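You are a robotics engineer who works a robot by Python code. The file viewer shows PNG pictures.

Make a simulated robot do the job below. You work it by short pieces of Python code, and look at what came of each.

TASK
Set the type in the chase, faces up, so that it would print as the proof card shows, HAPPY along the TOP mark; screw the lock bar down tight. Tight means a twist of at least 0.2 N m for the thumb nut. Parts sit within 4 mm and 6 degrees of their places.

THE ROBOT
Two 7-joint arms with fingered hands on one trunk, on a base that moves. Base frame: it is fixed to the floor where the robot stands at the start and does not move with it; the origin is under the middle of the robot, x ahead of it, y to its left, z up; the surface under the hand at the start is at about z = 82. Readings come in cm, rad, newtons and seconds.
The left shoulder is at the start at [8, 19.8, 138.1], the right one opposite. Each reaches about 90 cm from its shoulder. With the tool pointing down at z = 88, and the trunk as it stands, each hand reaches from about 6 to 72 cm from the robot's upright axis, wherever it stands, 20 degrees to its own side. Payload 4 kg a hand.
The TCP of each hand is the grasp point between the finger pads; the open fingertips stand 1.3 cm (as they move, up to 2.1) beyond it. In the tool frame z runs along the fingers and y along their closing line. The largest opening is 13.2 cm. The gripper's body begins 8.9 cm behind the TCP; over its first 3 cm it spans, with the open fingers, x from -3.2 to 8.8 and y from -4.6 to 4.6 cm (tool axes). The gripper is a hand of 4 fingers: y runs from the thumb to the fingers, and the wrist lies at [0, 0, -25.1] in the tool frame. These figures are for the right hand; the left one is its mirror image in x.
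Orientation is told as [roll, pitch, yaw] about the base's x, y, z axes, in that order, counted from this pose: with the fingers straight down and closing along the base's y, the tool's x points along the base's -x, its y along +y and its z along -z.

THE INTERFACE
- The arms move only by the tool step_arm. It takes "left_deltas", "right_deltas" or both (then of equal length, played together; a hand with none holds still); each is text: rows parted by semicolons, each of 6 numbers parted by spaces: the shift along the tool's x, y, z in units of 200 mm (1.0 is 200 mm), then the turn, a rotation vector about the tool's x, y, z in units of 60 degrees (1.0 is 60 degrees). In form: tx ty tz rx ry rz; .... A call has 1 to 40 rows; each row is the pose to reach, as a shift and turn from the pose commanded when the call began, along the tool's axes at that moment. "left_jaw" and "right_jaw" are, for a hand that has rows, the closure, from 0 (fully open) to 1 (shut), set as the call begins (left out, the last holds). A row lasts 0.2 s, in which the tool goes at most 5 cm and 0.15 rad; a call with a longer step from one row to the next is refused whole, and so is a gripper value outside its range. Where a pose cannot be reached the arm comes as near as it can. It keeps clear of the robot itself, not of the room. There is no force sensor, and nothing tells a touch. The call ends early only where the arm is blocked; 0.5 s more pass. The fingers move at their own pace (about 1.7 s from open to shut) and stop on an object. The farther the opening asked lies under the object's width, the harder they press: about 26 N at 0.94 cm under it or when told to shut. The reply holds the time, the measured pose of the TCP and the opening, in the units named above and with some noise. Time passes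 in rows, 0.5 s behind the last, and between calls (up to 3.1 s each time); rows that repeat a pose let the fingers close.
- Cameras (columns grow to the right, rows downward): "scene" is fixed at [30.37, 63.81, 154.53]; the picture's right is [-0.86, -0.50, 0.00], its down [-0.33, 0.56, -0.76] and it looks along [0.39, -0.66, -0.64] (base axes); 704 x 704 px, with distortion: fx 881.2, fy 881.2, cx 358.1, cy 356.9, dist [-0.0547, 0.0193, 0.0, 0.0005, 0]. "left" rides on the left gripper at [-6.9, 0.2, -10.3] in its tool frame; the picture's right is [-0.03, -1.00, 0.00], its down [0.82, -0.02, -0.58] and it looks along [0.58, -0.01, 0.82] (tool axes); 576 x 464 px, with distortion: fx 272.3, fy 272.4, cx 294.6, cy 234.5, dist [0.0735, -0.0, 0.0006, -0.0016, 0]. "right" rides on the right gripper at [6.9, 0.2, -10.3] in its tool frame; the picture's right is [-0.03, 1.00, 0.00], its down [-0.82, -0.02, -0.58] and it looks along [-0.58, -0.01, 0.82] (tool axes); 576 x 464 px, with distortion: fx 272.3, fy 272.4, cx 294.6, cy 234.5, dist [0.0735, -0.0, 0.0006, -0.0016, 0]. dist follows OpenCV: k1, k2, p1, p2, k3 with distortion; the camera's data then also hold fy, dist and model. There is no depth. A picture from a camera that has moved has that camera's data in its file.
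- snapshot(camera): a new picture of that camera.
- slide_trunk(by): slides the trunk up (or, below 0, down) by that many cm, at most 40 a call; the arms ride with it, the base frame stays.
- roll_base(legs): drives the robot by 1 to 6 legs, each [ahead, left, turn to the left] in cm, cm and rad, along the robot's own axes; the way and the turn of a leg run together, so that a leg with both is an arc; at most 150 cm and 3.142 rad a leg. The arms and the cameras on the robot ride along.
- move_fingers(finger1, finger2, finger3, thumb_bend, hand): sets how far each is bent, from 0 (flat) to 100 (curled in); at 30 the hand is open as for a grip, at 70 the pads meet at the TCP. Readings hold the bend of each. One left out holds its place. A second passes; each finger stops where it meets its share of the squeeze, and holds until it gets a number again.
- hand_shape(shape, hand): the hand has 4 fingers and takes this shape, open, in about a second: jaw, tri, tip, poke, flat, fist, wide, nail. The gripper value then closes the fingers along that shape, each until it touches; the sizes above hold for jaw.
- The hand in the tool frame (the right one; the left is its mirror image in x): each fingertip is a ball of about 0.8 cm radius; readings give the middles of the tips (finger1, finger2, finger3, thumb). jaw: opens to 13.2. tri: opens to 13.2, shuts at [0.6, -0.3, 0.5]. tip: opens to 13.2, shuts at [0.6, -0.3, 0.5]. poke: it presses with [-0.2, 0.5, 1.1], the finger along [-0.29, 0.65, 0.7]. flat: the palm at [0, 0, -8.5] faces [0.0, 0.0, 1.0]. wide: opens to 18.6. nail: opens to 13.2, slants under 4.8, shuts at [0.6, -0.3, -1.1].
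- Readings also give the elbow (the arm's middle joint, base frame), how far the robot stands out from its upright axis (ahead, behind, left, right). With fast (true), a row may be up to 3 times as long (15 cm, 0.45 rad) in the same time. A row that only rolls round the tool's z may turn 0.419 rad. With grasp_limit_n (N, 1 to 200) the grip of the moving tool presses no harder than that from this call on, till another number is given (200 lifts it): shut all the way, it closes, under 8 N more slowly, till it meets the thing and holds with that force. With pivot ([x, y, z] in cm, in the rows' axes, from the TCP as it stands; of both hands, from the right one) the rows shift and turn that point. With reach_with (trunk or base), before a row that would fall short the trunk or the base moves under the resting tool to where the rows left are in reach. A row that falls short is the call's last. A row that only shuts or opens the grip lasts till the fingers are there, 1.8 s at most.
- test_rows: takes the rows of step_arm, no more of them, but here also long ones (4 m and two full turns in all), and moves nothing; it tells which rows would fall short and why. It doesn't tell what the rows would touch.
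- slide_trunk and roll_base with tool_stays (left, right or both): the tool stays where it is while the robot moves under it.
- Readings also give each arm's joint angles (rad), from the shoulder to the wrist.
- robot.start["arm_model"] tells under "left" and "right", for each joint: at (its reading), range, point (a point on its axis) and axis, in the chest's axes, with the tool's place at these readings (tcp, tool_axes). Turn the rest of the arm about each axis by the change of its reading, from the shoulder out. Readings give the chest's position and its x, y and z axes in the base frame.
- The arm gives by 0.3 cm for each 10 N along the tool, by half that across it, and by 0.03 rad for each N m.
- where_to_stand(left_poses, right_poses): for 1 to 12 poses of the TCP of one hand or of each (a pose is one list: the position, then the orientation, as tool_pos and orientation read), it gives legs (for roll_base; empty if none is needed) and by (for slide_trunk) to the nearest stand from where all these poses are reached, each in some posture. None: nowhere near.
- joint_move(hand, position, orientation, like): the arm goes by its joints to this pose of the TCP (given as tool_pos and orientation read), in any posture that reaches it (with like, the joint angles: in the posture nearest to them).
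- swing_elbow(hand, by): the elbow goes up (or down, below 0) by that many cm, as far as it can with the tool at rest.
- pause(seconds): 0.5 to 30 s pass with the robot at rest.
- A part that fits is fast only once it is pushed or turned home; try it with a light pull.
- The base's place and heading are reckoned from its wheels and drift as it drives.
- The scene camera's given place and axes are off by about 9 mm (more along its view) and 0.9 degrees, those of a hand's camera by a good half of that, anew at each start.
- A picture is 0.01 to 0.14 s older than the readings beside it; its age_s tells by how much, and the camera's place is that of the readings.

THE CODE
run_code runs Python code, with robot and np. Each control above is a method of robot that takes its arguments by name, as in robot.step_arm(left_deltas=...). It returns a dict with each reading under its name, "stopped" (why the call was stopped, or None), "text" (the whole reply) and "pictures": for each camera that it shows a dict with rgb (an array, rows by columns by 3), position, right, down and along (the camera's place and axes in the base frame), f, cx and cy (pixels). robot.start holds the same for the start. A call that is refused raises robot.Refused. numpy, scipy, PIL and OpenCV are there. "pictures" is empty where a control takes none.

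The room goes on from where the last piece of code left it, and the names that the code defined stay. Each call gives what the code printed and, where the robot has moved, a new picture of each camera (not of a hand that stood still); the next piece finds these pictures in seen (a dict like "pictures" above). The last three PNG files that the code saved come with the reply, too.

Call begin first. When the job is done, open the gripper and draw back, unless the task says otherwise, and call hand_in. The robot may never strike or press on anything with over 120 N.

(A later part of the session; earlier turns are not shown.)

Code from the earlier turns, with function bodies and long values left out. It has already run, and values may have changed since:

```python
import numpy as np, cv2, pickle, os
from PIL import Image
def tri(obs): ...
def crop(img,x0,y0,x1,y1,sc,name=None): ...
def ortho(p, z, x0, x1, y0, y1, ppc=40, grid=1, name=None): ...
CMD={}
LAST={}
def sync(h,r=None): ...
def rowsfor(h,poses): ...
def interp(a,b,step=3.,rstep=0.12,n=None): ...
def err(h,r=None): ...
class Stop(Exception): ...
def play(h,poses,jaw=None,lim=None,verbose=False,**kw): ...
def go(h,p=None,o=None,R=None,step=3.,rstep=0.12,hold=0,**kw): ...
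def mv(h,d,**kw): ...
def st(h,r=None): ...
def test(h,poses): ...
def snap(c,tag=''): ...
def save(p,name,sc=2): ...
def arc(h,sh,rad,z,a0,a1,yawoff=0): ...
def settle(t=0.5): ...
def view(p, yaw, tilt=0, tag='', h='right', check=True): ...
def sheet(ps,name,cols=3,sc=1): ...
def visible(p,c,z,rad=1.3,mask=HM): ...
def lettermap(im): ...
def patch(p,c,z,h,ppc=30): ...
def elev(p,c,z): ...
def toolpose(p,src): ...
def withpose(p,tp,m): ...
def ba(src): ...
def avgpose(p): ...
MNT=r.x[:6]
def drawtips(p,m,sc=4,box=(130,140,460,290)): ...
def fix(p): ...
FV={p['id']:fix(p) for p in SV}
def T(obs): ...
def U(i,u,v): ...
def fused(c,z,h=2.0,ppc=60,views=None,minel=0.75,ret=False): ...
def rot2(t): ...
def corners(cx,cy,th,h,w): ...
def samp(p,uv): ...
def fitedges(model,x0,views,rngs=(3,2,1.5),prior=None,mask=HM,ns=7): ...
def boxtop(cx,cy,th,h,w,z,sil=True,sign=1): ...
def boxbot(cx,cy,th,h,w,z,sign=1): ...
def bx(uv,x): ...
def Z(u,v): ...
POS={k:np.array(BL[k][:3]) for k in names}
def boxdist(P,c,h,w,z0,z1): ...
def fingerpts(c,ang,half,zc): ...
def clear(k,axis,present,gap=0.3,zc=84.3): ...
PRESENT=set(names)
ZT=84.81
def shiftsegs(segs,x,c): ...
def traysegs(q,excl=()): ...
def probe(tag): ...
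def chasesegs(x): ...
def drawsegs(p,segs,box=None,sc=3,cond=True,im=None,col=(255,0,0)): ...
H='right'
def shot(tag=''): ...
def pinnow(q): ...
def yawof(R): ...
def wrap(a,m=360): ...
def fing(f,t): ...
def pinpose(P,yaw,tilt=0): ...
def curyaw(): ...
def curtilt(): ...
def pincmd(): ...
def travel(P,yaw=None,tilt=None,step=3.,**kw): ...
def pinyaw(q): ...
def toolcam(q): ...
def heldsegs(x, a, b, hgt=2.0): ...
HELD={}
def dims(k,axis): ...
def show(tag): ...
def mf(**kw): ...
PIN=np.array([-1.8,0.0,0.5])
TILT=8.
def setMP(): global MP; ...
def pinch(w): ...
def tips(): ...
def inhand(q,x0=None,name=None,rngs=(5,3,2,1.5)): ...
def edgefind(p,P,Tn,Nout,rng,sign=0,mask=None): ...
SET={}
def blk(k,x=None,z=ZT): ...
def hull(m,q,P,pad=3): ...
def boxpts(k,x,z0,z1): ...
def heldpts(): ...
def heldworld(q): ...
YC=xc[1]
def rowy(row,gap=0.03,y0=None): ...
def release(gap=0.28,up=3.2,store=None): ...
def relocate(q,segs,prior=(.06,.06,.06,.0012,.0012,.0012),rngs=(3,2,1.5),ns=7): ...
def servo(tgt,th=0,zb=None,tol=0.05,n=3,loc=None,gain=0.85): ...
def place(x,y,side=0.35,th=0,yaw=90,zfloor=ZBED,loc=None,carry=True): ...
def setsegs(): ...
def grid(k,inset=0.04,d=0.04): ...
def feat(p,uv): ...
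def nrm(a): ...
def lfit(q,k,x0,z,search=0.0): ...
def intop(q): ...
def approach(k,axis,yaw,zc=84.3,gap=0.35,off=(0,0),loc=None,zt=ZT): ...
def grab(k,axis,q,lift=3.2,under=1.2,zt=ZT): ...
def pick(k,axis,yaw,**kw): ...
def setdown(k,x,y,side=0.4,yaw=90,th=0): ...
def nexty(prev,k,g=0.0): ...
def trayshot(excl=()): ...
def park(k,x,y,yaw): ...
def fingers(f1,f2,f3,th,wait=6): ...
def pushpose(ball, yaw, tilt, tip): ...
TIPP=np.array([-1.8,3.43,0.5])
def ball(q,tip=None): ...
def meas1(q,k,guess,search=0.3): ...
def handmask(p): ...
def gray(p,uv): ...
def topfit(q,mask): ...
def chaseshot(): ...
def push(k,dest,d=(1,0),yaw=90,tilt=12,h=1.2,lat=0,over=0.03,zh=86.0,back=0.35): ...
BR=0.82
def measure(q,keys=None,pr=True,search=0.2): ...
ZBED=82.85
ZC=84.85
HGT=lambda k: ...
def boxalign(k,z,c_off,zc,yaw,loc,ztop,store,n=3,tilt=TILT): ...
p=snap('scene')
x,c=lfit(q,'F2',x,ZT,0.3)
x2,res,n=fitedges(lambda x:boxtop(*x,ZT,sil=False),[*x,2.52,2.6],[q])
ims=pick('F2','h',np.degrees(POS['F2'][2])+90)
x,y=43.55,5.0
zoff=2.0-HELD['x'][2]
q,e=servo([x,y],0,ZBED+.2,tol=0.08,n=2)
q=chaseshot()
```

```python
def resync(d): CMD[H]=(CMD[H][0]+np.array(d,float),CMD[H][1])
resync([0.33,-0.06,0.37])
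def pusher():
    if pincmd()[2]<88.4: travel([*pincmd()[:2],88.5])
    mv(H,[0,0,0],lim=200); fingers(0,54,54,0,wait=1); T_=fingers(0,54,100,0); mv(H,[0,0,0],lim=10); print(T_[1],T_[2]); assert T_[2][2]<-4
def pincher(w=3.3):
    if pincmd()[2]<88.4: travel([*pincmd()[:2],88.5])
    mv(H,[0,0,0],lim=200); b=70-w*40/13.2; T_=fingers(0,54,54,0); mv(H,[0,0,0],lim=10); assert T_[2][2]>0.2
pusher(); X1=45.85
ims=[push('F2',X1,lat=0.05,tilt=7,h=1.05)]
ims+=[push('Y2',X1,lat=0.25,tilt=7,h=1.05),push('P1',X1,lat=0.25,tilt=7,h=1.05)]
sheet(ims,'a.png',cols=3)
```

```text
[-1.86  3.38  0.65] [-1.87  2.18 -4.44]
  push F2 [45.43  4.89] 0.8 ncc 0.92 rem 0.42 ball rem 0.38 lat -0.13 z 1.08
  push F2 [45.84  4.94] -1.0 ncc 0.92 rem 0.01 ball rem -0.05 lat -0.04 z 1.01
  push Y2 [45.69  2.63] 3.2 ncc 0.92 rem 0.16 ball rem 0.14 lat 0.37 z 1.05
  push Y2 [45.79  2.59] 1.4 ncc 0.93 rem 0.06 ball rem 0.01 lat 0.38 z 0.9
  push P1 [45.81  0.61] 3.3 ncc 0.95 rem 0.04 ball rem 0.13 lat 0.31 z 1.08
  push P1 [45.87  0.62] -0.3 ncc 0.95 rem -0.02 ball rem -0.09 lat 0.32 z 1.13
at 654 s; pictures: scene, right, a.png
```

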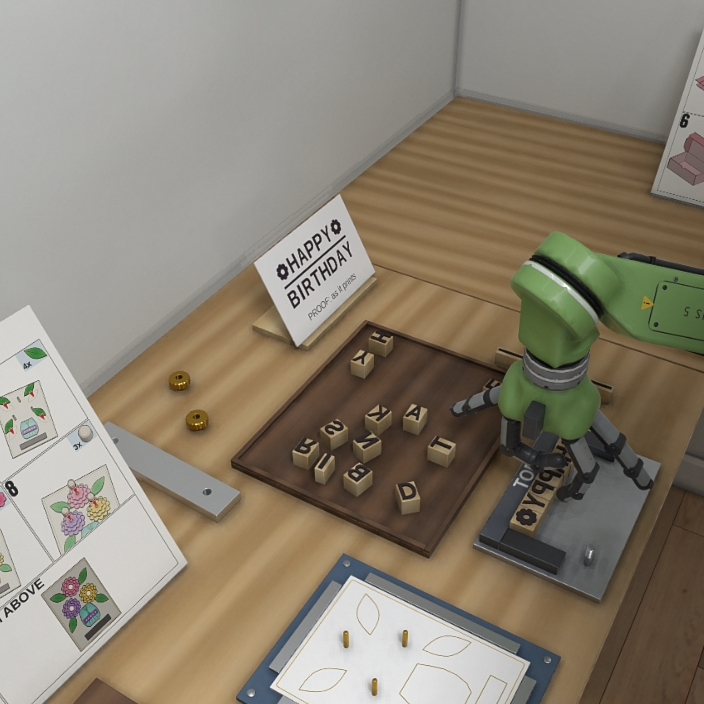

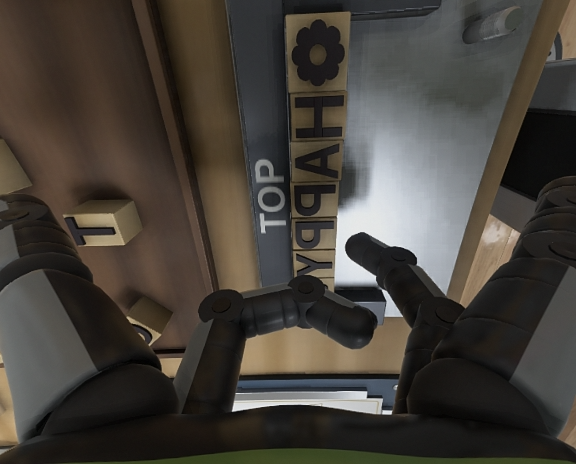

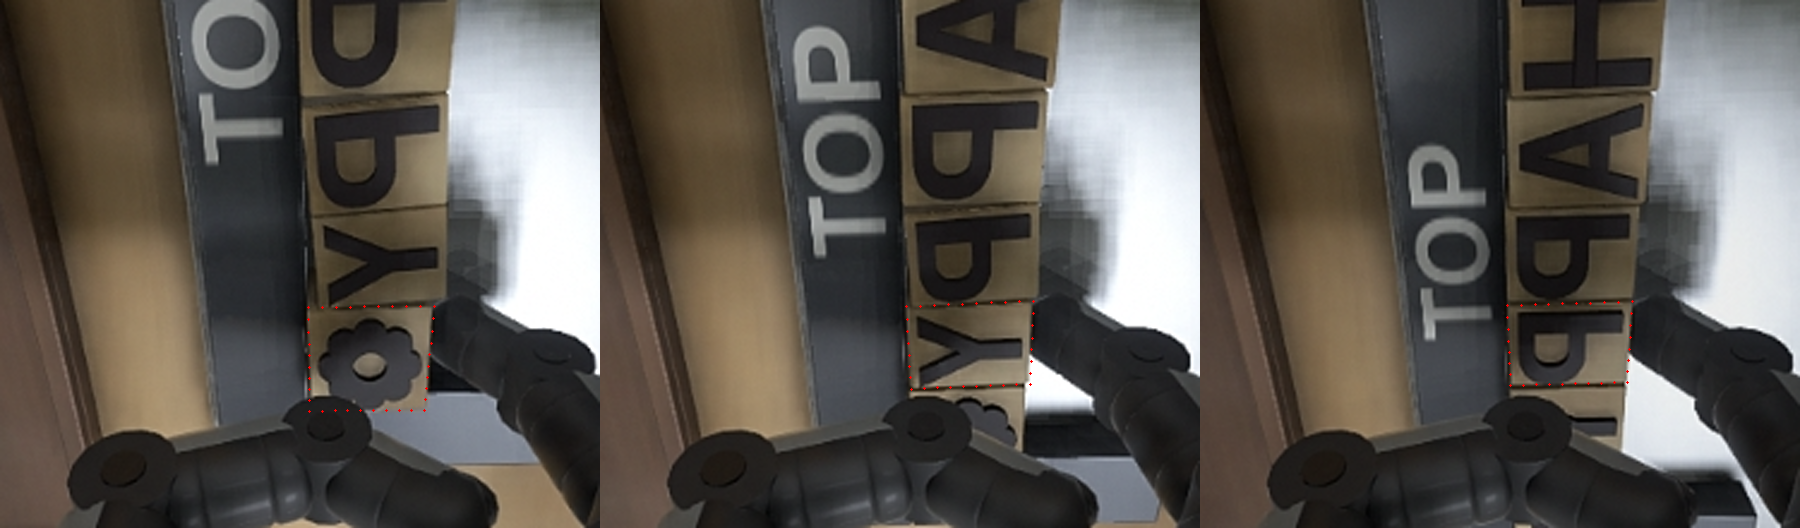

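```python
pincher()
RV=[]
for P,yaw,t in (([52,-15,90],90,10),([52,-19.5,91],45,10),([55,-19.5,91],0,10)):
    travel(P,yaw,t); settle(); q=chaseshot(); RV.append(q); print(q['res'],q['top'],np.round(pinnow(q)-pincmd(),2))
RV+= [FV[i] for i in (30,31,29,36)]
def rulesegs(cx,cy,th,z,L=15.2,w=1.2,lw=0.3,lz=0.15):
    out=[]
    u=np.array([np.cos(th),np.sin(th),0]); v=np.array([-u[1],u[0],0]); c=np.array([cx,cy,z]); T_=lambda d:True
    for a,b in((-L/2,-L/6),(-L/6,L/6),(L/6,L/2)):
        for s_ in(1,-1):
            out.append((c+v*a+s_*u*w/2,c+v*b+s_*u*w/2,s_*u,1,T_))
            no=s_*u
            out.append((c+v*a*.97+s_*u*lw/2+[0,0,lz],c+v*b*.97+s_*u*lw/2+[0,0,lz],no,-1,lambda d,no=no:d@no<0))
            out.append((c+v*a*.97+s_*u*lw/2,c+v*b*.97+s_*u*lw/2,no,-1,lambda d,no=no:d@no>=0))
    for s_ in(1,-1):
        for rep in range(2): out.append((c+s_*v*L/2-u*w/2,c+s_*v*L/2+u*w/2,s_*v,1,T_))
    return out
x,res,n=fitedges(lambda x:rulesegs(*x),[52.15,-19.52,np.pi/2,84.0,15.2,1.2,.3,.15],RV,rngs=(3,2,1.5),prior=[1,1,1,1,1,.2,.2,.1]); print(x,np.degrees(x[2]),res,n); RX=x
sheet([drawsegs(q,rulesegs(*x),(90,0,500,350),1.45) for q in RV[:3]],'a.png',cols=3)
```

```text
(np.float64(0.2), 80) (array([ 0.03, -0.05]), 0.95) [ 0.13  0.13 -0.09]
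(np.float64(0.12), 120) (array([0., 0.]), 0.0) [ 0.05  0.12 -0.07]
(np.float64(0.19), 109) (array([0., 0.]), 0.0) [-0.03 -0.01  0.01]
[ 52.14  -19.515   1.571  84.013  15.159   1.175   0.269   0.262] 90.03476437652239 0.25956739600085055 590
at 667 s; pictures: scene, right, a.png
```

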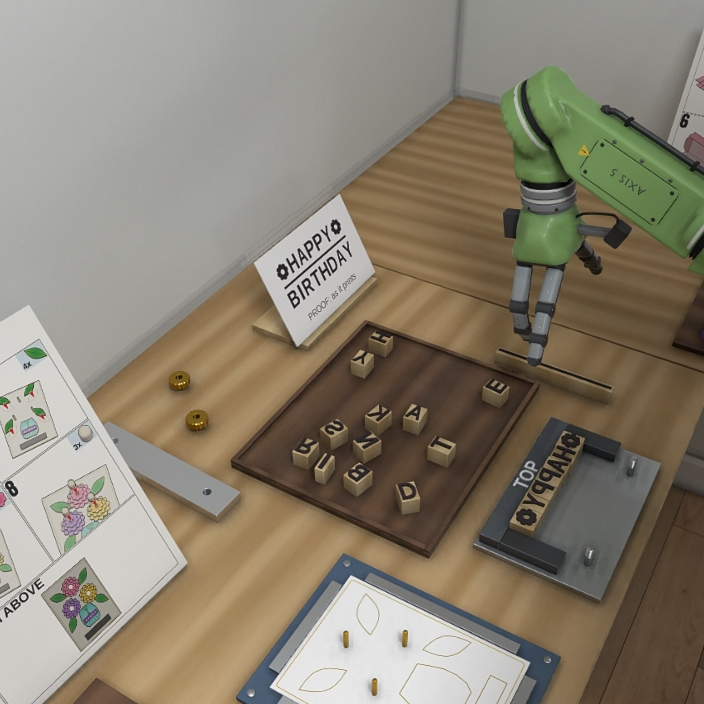

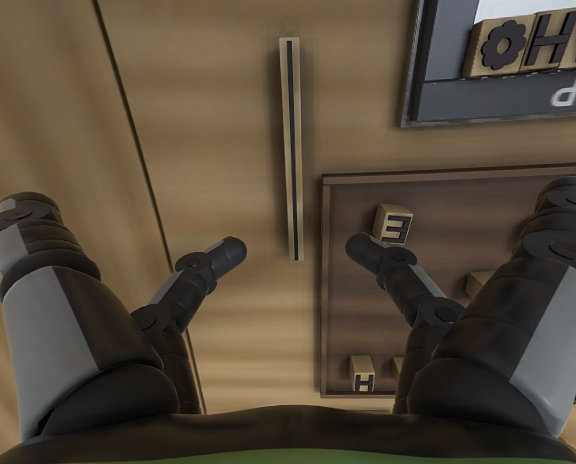

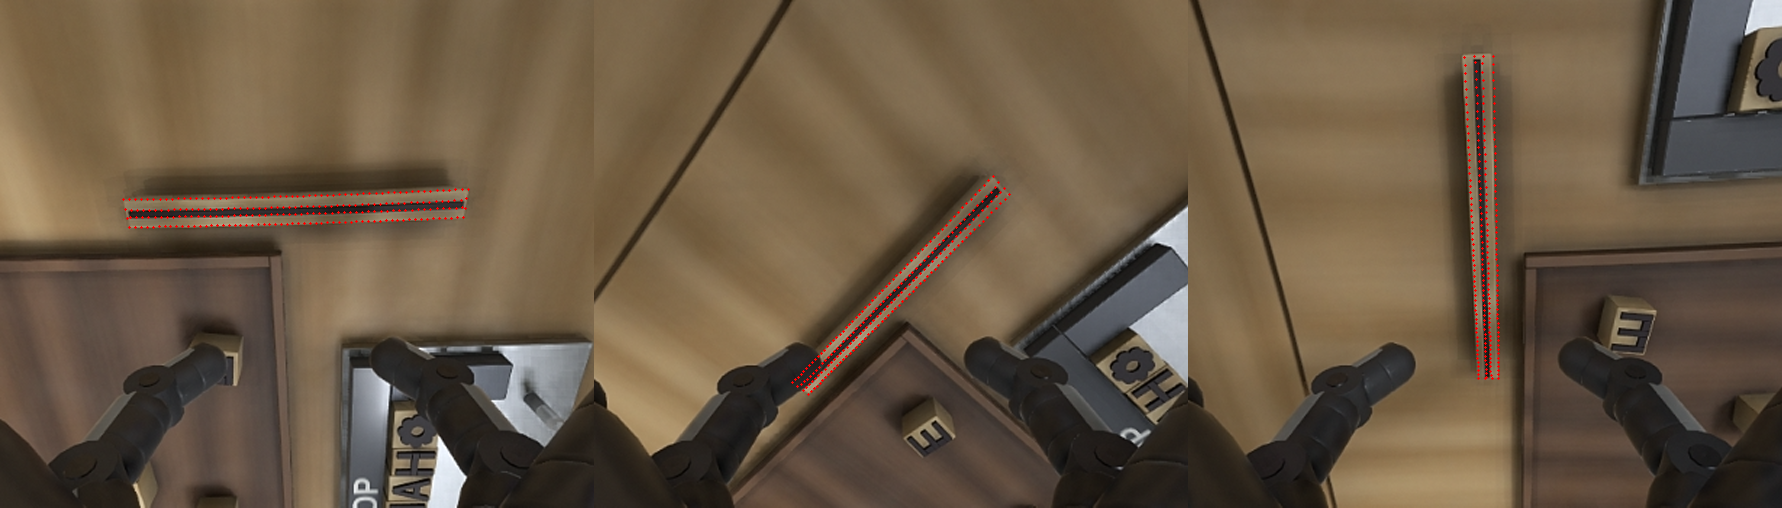

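```python
travel([52.1,-19.51,89],0,0)
mv(H,[0,0,0],lim=200); LAST['r']=robot.hand_shape(shape='jaw',hand=H); go(H,jaw=0.85,hold=9); r=go(H,hold=2,lim=12); print(r['right_fingertips'],r['right_width'])
rs=lambda x,z=84.01: rulesegs(x[0],x[1],x[2],z,15.17,1.18,.27,.2)
def rulealign(z,n=3):
    for it in range(n):
        q=chaseshot(); x,res,nn=fitedges(lambda x:rs(x),RX[:3],[q],rngs=(4,2.5,1.5),prior=[.3,.3,.05])
        e=np.r_[x[:2]+[-.05,0],z]-pinnow(q); ey=wrap(np.degrees(x[2])-pinyaw(q),90)
        print(' z',z,'e',np.round(e,2),'yaw',round(ey,2),'moved',np.round(x[:2]-RX[:2],2),round(res,2),nn,q['res'])
        if np.abs(e).max()>0.6: raise Stop()
        if (np.abs(e).max()<0.07 and abs(ey)<.4) or it==n-1: return q,x
        travel(pincmd()+e*.85,curyaw()+ey)
travel([52.1,-19.51,85.5],step=1); settle(); rulealign(85.5)
travel(pincmd()+[0,0,-2.0],step=.5); settle(); q,xr=rulealign(83.5)
Image.fromarray(drawsegs(q,rs(xr),(150,0,450,400),2.5)).save('a.png')
```

```text
[[1.83, 1.72, 0.51], [-1.8, 1.81, 0.47], [-1.78, -1.79, 0.45], [1.84, -1.76, 0.46]] 1.97
 z 85.5 e [ 0.08 -0.    0.  ] yaw 0.01 moved [ 0.03 -0.04] 0.26 110 (np.float64(0.15), 19)
 z 85.5 e [0.   0.01 0.09] yaw 0.01 moved [0.05 0.02] 0.24 108 (np.float64(0.13), 18)
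 z 85.5 e [-0.06 -0.03 -0.02] yaw -0.01 moved [ 0.02 -0.06] 0.22 108 (np.float64(0.15), 18)
 z 83.5 e [-0.1  -0.1  -0.06] yaw -0.0 moved [ 0.05 -0.01] 0.24 111 (np.float64(0.1), 13)
 z 83.5 e [-0.01 -0.07  0.07] yaw 0.01 moved [ 0.09 -0.02] 0.23 107 (np.float64(0.19), 12)
at 679 s; pictures: scene, right, a.png
```

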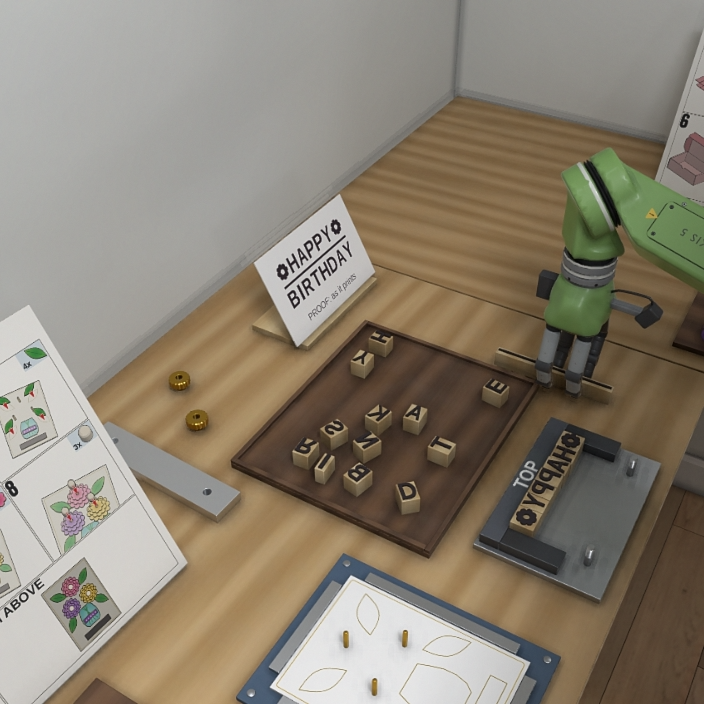

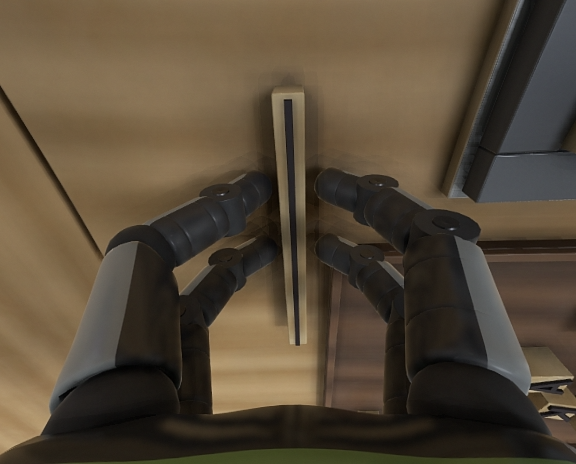

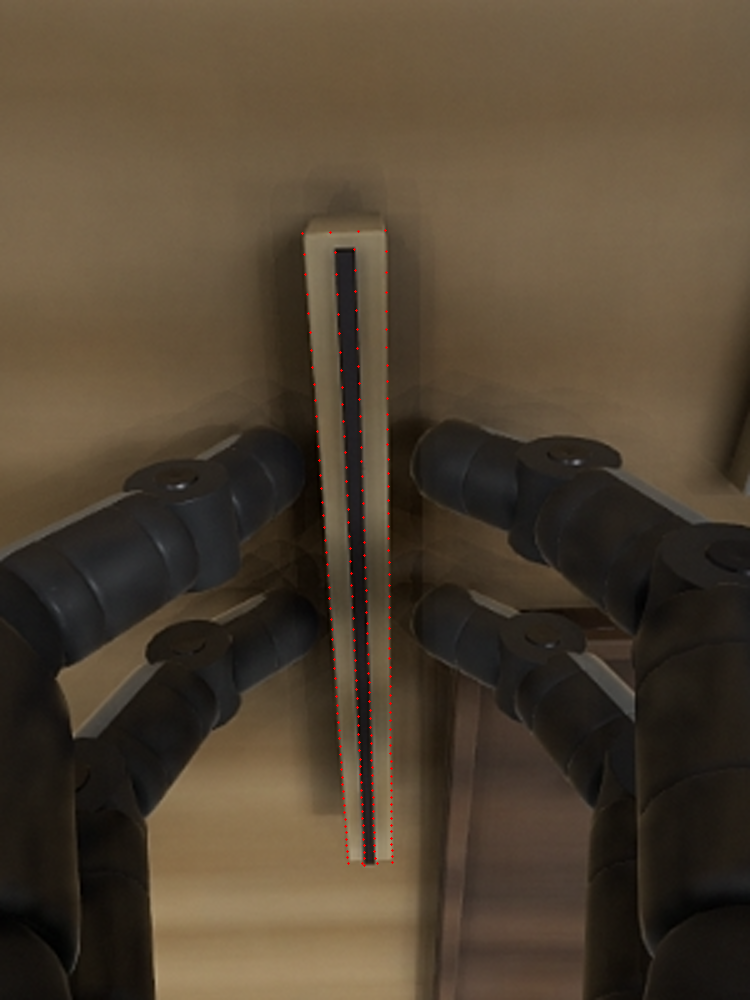

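```python
r=go(H,jaw=1.0,hold=4,lim=12); print(r['right_fingertips'],r['right_width'])
MP0=np.diag([-1.,1,-1])
def levelcam(q):
    t=dict(q); t.pop('ft',None); t['mask']=None; return withpose(t,(-MP0.T@PIN,MP0.T),MNT)
def rulehand(q,x0,free=True):
    t=levelcam(q)
    mdl=lambda x:shiftsegs(rs([0,0,np.pi/2],0),np.r_[x[:3],0,x[3],x[4]],np.zeros(3))
    x,res,n=fitedges(mdl,x0,[t],rngs=(4,2.5,1.5),mask=None,prior=[.3,.3,.1,.01,.05]); print(' rule in hand',np.round(x[:3],2),np.round(np.degrees(x[3:]),2),round(res,2),n)
    return x,drawsegs(t,mdl(x),(200,50,400,380),2.4)
RH,im0=rulehand(shot(),np.array([.05,0,.45,0,0]))
travel(pincmd()+[0,0,4.6],step=.8); settle(); RH,im1=rulehand(shot(),RH)
travel([46,-10,89],45); travel([41.25,-1.35,88.5],90); travel([41.25,-1.35,86.7],step=.8); settle()
q=chaseshot(); RH,im2=rulehand(q,RH); print(q['res'],q['top'],pinnow(q))
sheet([im0,im1,im2],'a.png',cols=3)
```

```text
[[1.8, 1.12, 0.34], [-1.78, 1.04, 0.53], [-1.88, -1.12, 0.47], [1.81, -1.05, 0.49]] 0.9
 rule in hand [0.06 0.03 0.62] [-0.23 -0.04] 0.23 111
 rule in hand [0.07 0.03 0.59] [-0.46 -0.05] 0.24 98
 rule in hand [0.24 0.03 0.68] [ 0.84 -0.08] 0.18 90
(np.float64(0.16), 67) (array([0., 0.]), 0.0) [41.195 -1.234 86.645]
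at 688 s; pictures: scene, right, a.png
```

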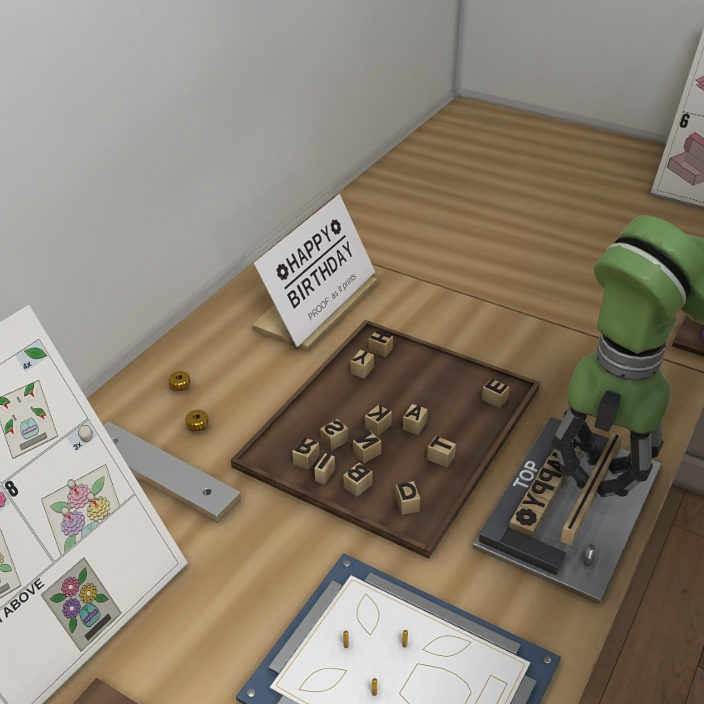

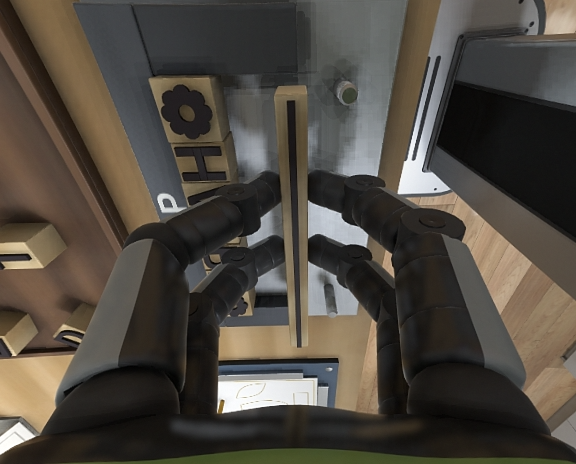

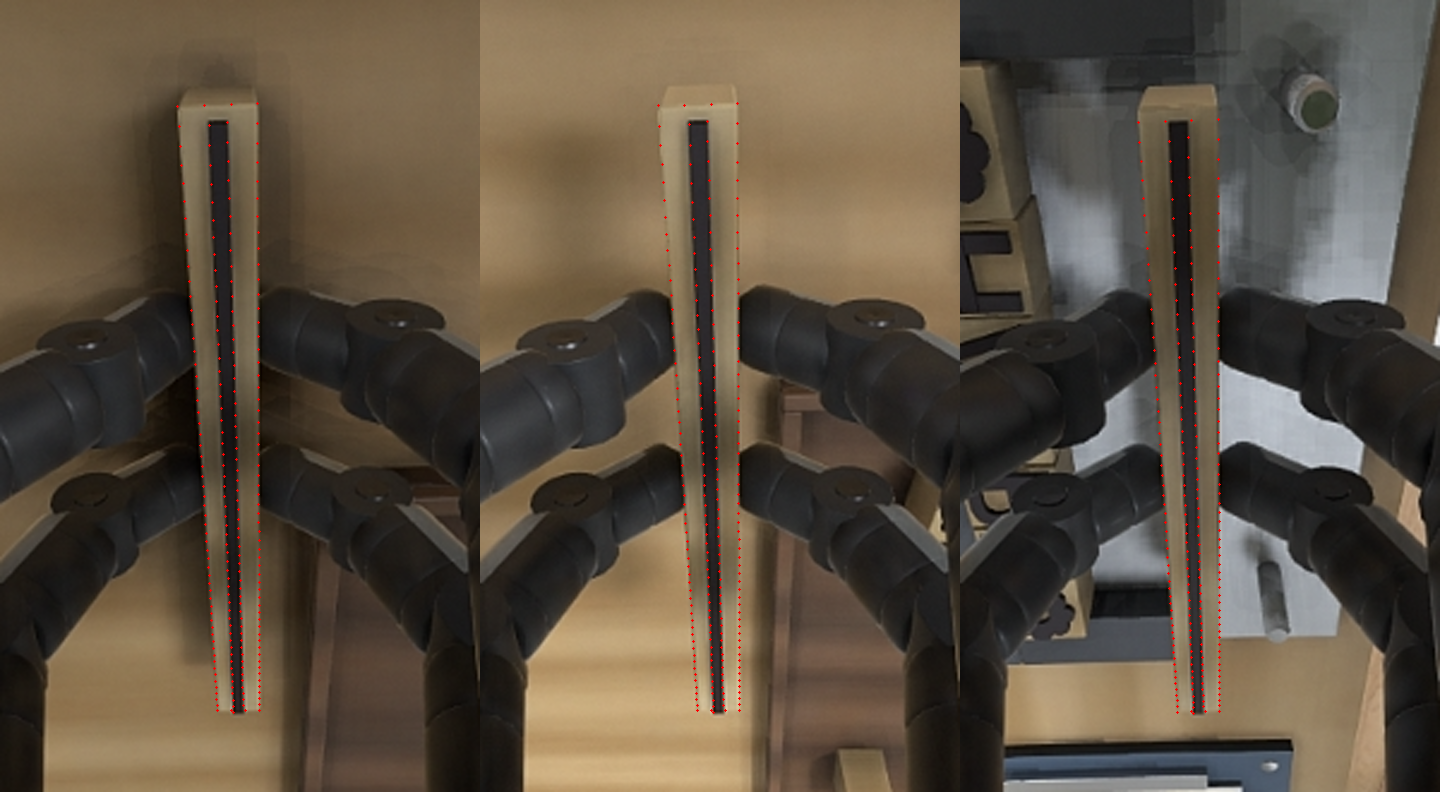

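```python
RH=np.array([.06,.03,.6,0,0])
_heldpts=heldpts
def heldpts():
    if HELD.get('k')=='rule':
        return np.array([PIN+MP0@(RH[:3]+np.array([u*7.6,v*.6,w])) for w in(0,-2.) for u,v in((1,1),(-1,1),(-1,-1),(1,-1))])
    return _heldpts()
HELD['k']='rule'
def ruleservo(x,y,ztop,n=3,tol=.06):
    for it in range(n):
        q=chaseshot(); P=heldpts()@q['tool'][1].T+q['tool'][0]; c=P[:4].mean(0); d=P[0]-P[1]; ey=wrap(90-np.degrees(np.arctan2(d[1],d[0])))
        e=np.array([x,y,ztop])-c; print('  e',np.round(e,2),round(ey,2),q['res'],q['top'],'ends z',np.round(P[:2,2],2))
        if np.abs(e).max()>.7: raise Stop()
        if (np.abs(e).max()<tol and abs(ey)<.3) or it==n-1: return q
        travel(pincmd()+e*.85,curyaw()+ey*.8,step=.2)
travel([39.95,-1.5,87],step=.5); settle(); q=ruleservo(39.95,YC,87.55,n=2); ims=[crop(q['rgb'],200,30,400,380,2.4)]
travel(pincmd()+[0,0,-2.4],step=.4); settle(); q=ruleservo(39.95,YC,85.1); ims.append(crop(q['rgb'],200,30,400,380,2.4))
p=snap('scene'); ims.append(cv2.resize(crop(p['rgb'],530,400,630,575,1),(480,840),interpolation=cv2.INTER_CUBIC))
sheet(ims,'a.png',cols=3)
```

```text
e [0.06 0.08 0.11] -0.01 (np.float64(0.21), 69) (array([0., 0.]), 0.0) ends z [87.42 87.46]
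  e [0.06 0.06 0.08] -0.05 (np.float64(0.16), 68) (array([0., 0.]), 0.0) ends z [87.46 87.48]
  e [-0.04 -0.04 -0.09] 0.0 (np.float64(0.17), 75) (array([0., 0.]), 0.0) ends z [85.16 85.22]
  e [-0.02 -0.03 -0.09] -0.01 (np.float64(0.16), 75) (array([0., 0.]), 0.0) ends z [85.16 85.22]
  e [-0.02 -0.03 -0.09] 0.01 (np.float64(0.19), 74) (array([0., 0.]), 0.0) ends z [85.16 85.22]
at 693 s; pictures: scene, right, a.png
```

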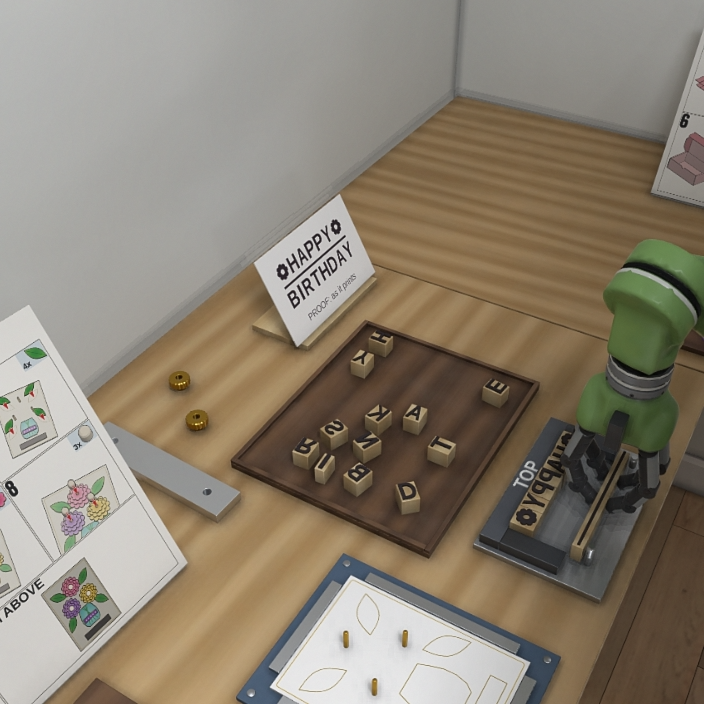

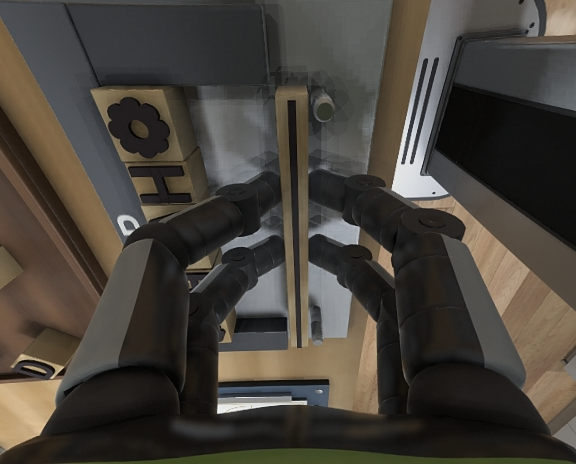

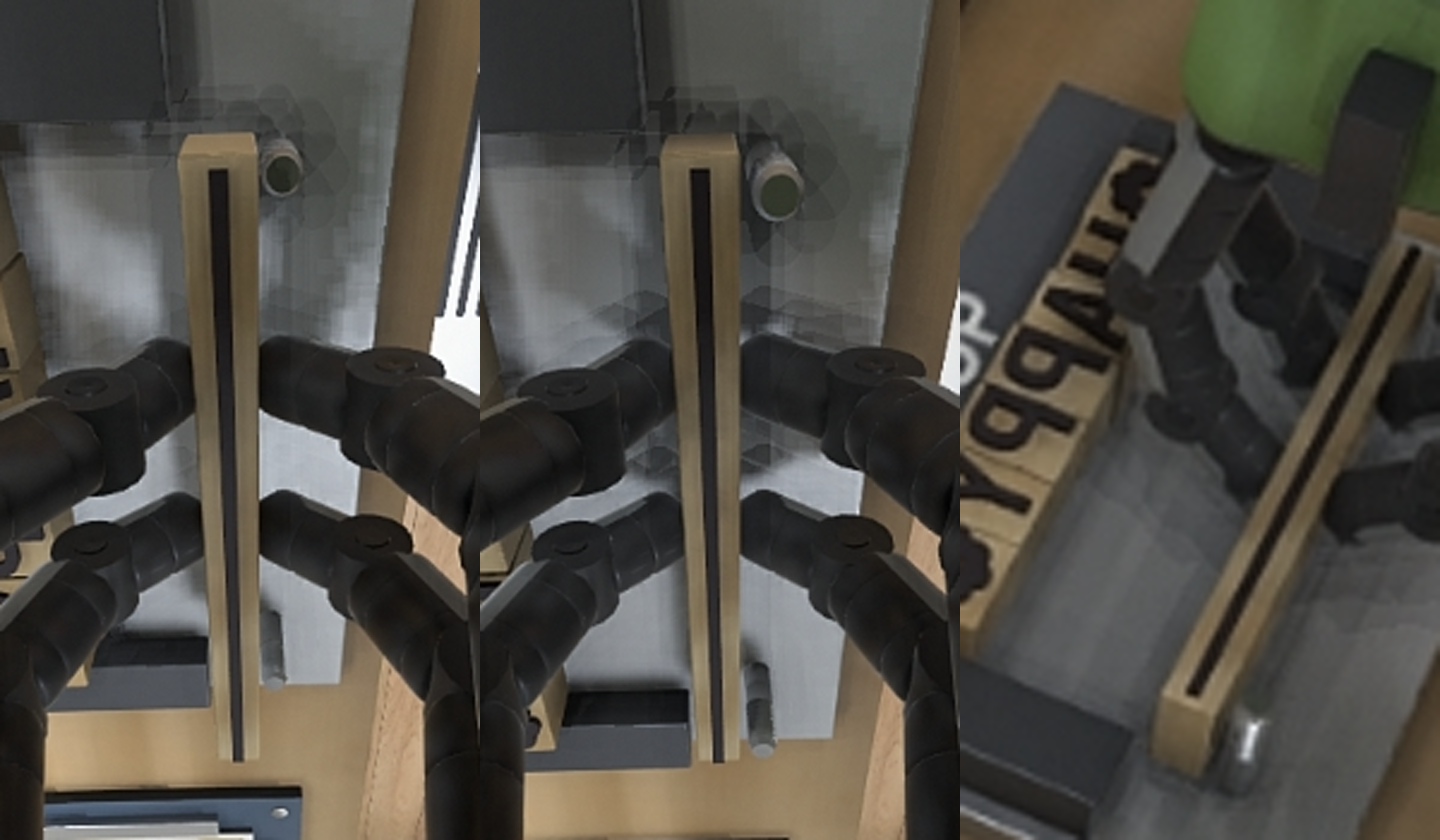

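```python
travel(pincmd()+[.6,0,-.1],step=.1); settle(); q=ruleservo(40.57,YC,85.05,n=2); ims=[crop(q['rgb'],200,30,400,380,2.4)]
x_,_=rulehand(q,RH)
travel(pincmd()+[0,0,-.27],step=.1); settle(); q=ruleservo(40.57,YC,84.85,n=1)
r=go(H,jaw=0.87,hold=4); print(r['right_width']); HELD['k']=None; SET['rule']=np.array([40.57,YC,0.]); ims.append(crop(shot()['rgb'],200,30,400,380,2.4))
travel(pincmd()+[-.05,0,4.3],step=.5); settle()
mv(H,[0,0,0],lim=200); fingers(0,54,54,0); pusher()
travel([41.5,1,89],90,15); settle()
def measrule(q):
    x,res,n=fitedges(lambda x:rs(x,ZC),SET['rule'],[q],rngs=(4,2.5,1.5),prior=[.3,.3,.05]); SET['rule']=x; print(' rule',np.round(x[:2],2),round(np.degrees(x[2]),2),round(res,2),n); return x
q=chaseshot(); measrule(q); measure(q); ims.append(drawsegs(q,setsegs(),(200,0,400,350),2.4)); sheet(ims,'a.png',cols=3)
```

```text
e [ 0.03 -0.01  0.06] -0.03 (np.float64(0.18), 75) (array([0., 0.]), 0.0) ends z [84.97 85.01]
  e [0.05 0.01 0.01] -0.04 (np.float64(0.18), 77) (array([0., 0.]), 0.0) ends z [85.01 85.06]
 rule in hand [0.04 0.05 0.69] [-0.33 -0.16] 0.17 103
  e [-0.03  0.03  0.  ] 0.01 (np.float64(0.19), 74) (array([0., 0.]), 0.0) ends z [84.83 84.87]
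1.68
[-1.85  3.35  0.5 ] [-1.77  2.19 -4.38]
 rule [40.57 -1.39] -0.01 0.17 94
   F1 [45.78 -7.75] 1.0 d [-0.01 -0.01] ncc 0.97
   H1 [45.7  -5.45] 0.5 d [0.01 0.  ] ncc 0.98
   A1 [45.76 -3.46] 0.7 d [ 0. -0.] ncc 0.99
   P2 [45.86 -1.47] 0.8 d [ 0.01 -0.02] ncc 0.99
   P1 [45.85  0.59] 0.4 d [-0.02 -0.03] ncc 0.99
   Y2 [45.84  2.63] 0.3 d [0.06 0.05] ncc 0.99
at 717 s; pictures: scene, right, a.png
```

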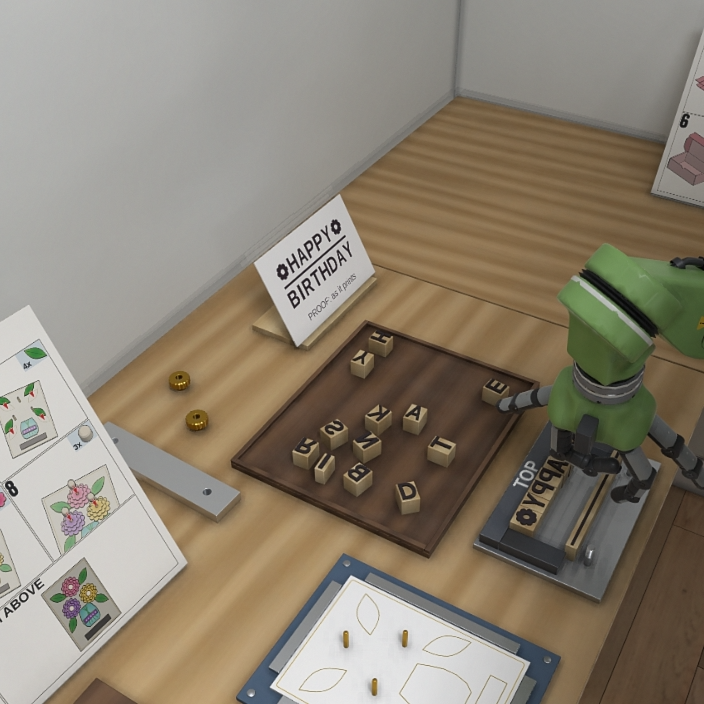

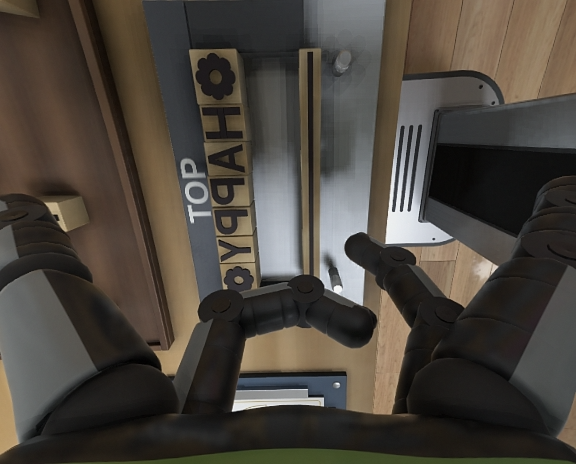

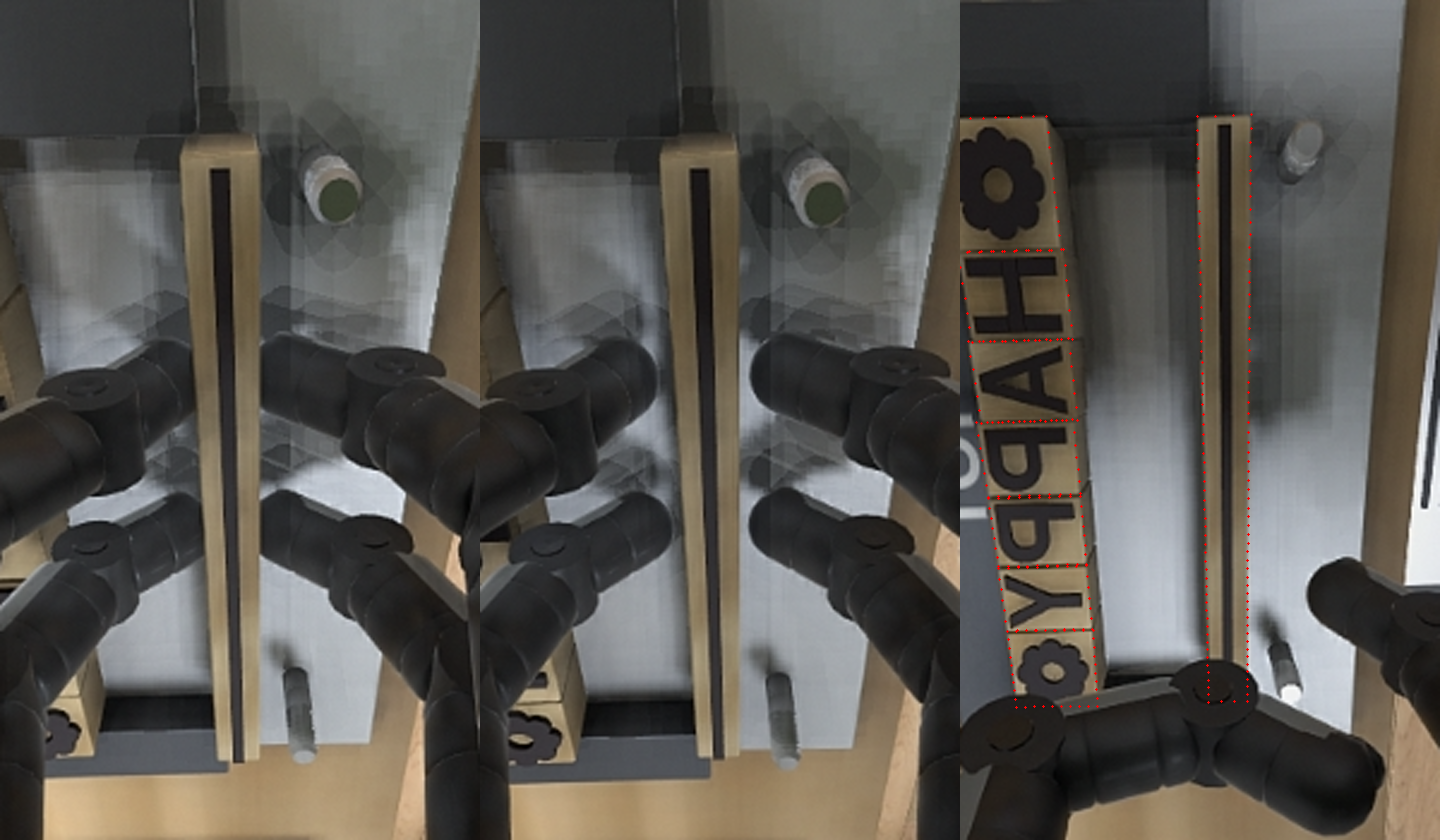

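```python
def balltarget(b,yaw=90,tilt=10,zh=86.0):
    if pincmd()[2]<zh-.1: travel([*pincmd()[:2],zh],step=.8)
    travel(pushpose([b[0],b[1],zh],yaw,tilt,TIPP),yaw,tilt,step=2); settle()
    for z in (zh,b[2]):
        if z!=zh: travel(pincmd()+[0,0,z-zh],step=.5); settle()
        q=chaseshot(); e=np.r_[b[:2],z]-ball(q)
        if np.abs(e).max()>0.6: print(e); raise Stop()
        travel(pincmd()+e*.9)
balltarget([40.57-.6-BR-.3,-1.39,83.85]); ims=[]
for d in (1.0,1.2,1.3):
    travel(pincmd()+[d,0,-.03],step=.15); settle(); SET['rule'][0]+=d-(0.3 if not ims else 0)
    q=chaseshot(); x=measrule(q); print(ball(q)); ims.append(drawsegs(q,blk('rule',x,ZC),(220,0,420,350),2.4))
    if abs(np.degrees(x[2]))>5: break
sheet(ims,'a.png',cols=3)
```

```text
rule [41.26 -1.43] -0.38 0.24 62
[39.91  -1.402 83.861]
 rule [42.43 -1.43] -2.03 0.26 58
[41.088 -1.319 83.836]
 rule [43.81 -1.46] -3.21 0.13 33
[42.331 -1.307 83.818]
at 729 s; pictures: scene, right, a.png
```

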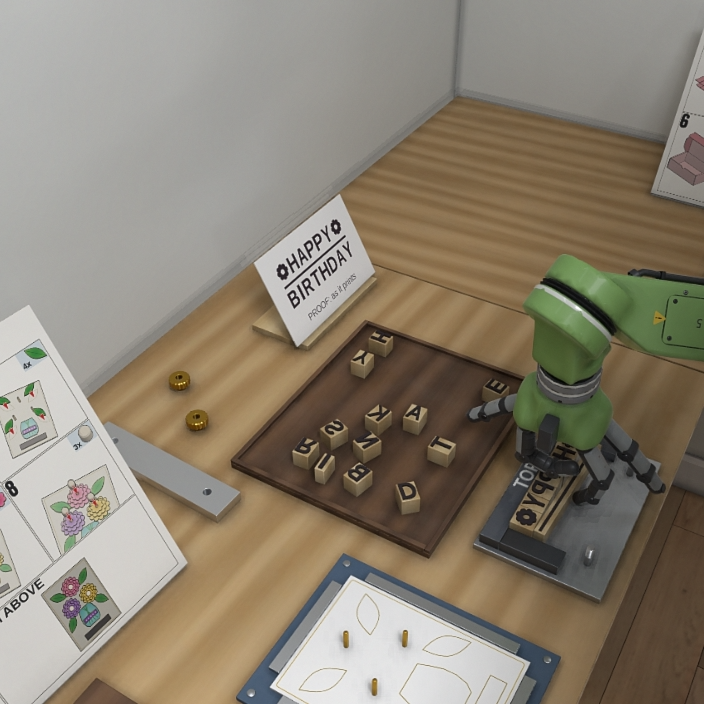

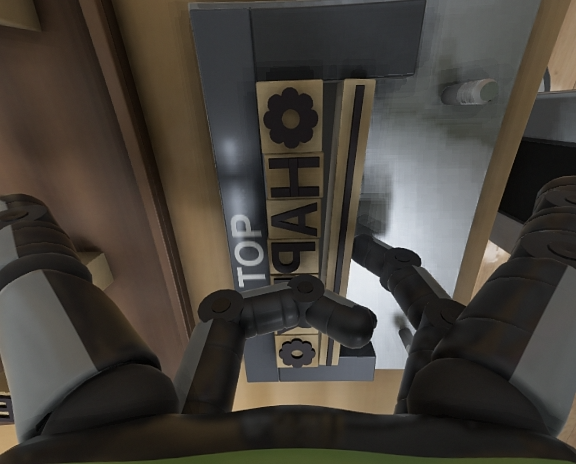

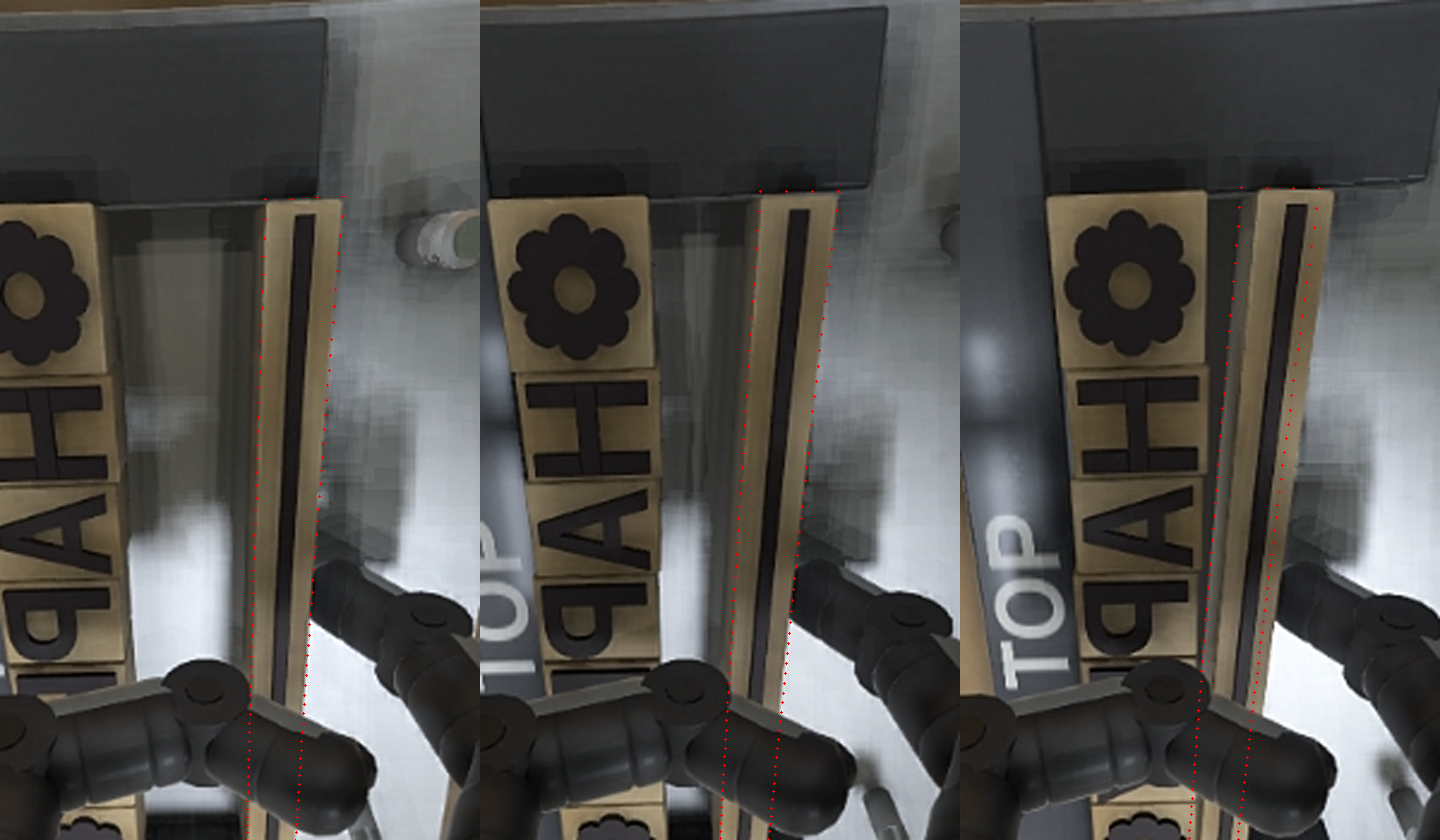

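```python
def pressto(xb,n=3,over=0.04):
    for it in range(n):
        q=chaseshot(); b=ball(q); rem=xb-b[0]; print('  ball',np.round(b,2),'rem',round(rem,2))
        if rem<0.02 or it==n-1: return q
        travel(pincmd()+[rem+over,0,0],step=.1); settle()
def backoff(d=(1,0),zh=86.0):
    travel(pincmd()-np.r_[np.array(d)*.4,0],step=.2); travel([*pincmd()[:2],zh],step=.8)
XRB=45.85-1.25-1.2-0.78
q=pressto(XRB-.03); ims=[crop(q['rgb'],220,0,420,350,2.4)]; backoff()
balltarget([XRB-.6,-5.6,83.85]); q=pressto(XRB); ims.append(crop(q['rgb'],220,0,420,350,2.4)); backoff()
balltarget([XRB-.4,2.8,83.85]); q=pressto(XRB); backoff()
travel([44,3,90],90,15); settle(); q=chaseshot(); SET['rule']=np.array([43.98,-1.43,0]); measrule(q); measure(q); ims.append(drawsegs(q,setsegs(),(200,0,400,350),2.4)); sheet(ims,'a.png',cols=3)
```

```text
ball [42.33 -1.31 83.82] rem 0.26
  ball [42.66 -1.33 83.85] rem -0.07
  ball [42.03 -5.72 83.78] rem 0.59
  ball [42.55 -5.65 83.93] rem 0.07
  ball [42.65 -5.65 83.91] rem -0.03
  ball [42.24  2.63 83.82] rem 0.38
  ball [42.67  2.79 83.74] rem -0.05
 rule [43.92 -1.46] -0.49 0.22 115
   F1 [45.79 -7.76] 0.5 d [ 0.01 -0.01] ncc 0.98
   H1 [45.77 -5.47] 0.4 d [ 0.07 -0.01] ncc 0.99
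   A1 [45.78 -3.48] 0.7 d [ 0.02 -0.01] ncc 0.99
   P2 [45.87 -1.47] 0.8 d [0.01 0.01] ncc 0.98
   P1 [45.87  0.58] 0.2 d [ 0.02 -0.01] ncc 0.99
   Y2 [45.86  2.63] 0.0 d [0.02 0.  ] ncc 0.98
   F2 [45.85  4.96] -0.0 d [0.   0.02] ncc 0.96
at 751 s; pictures: scene, right, a.png
```

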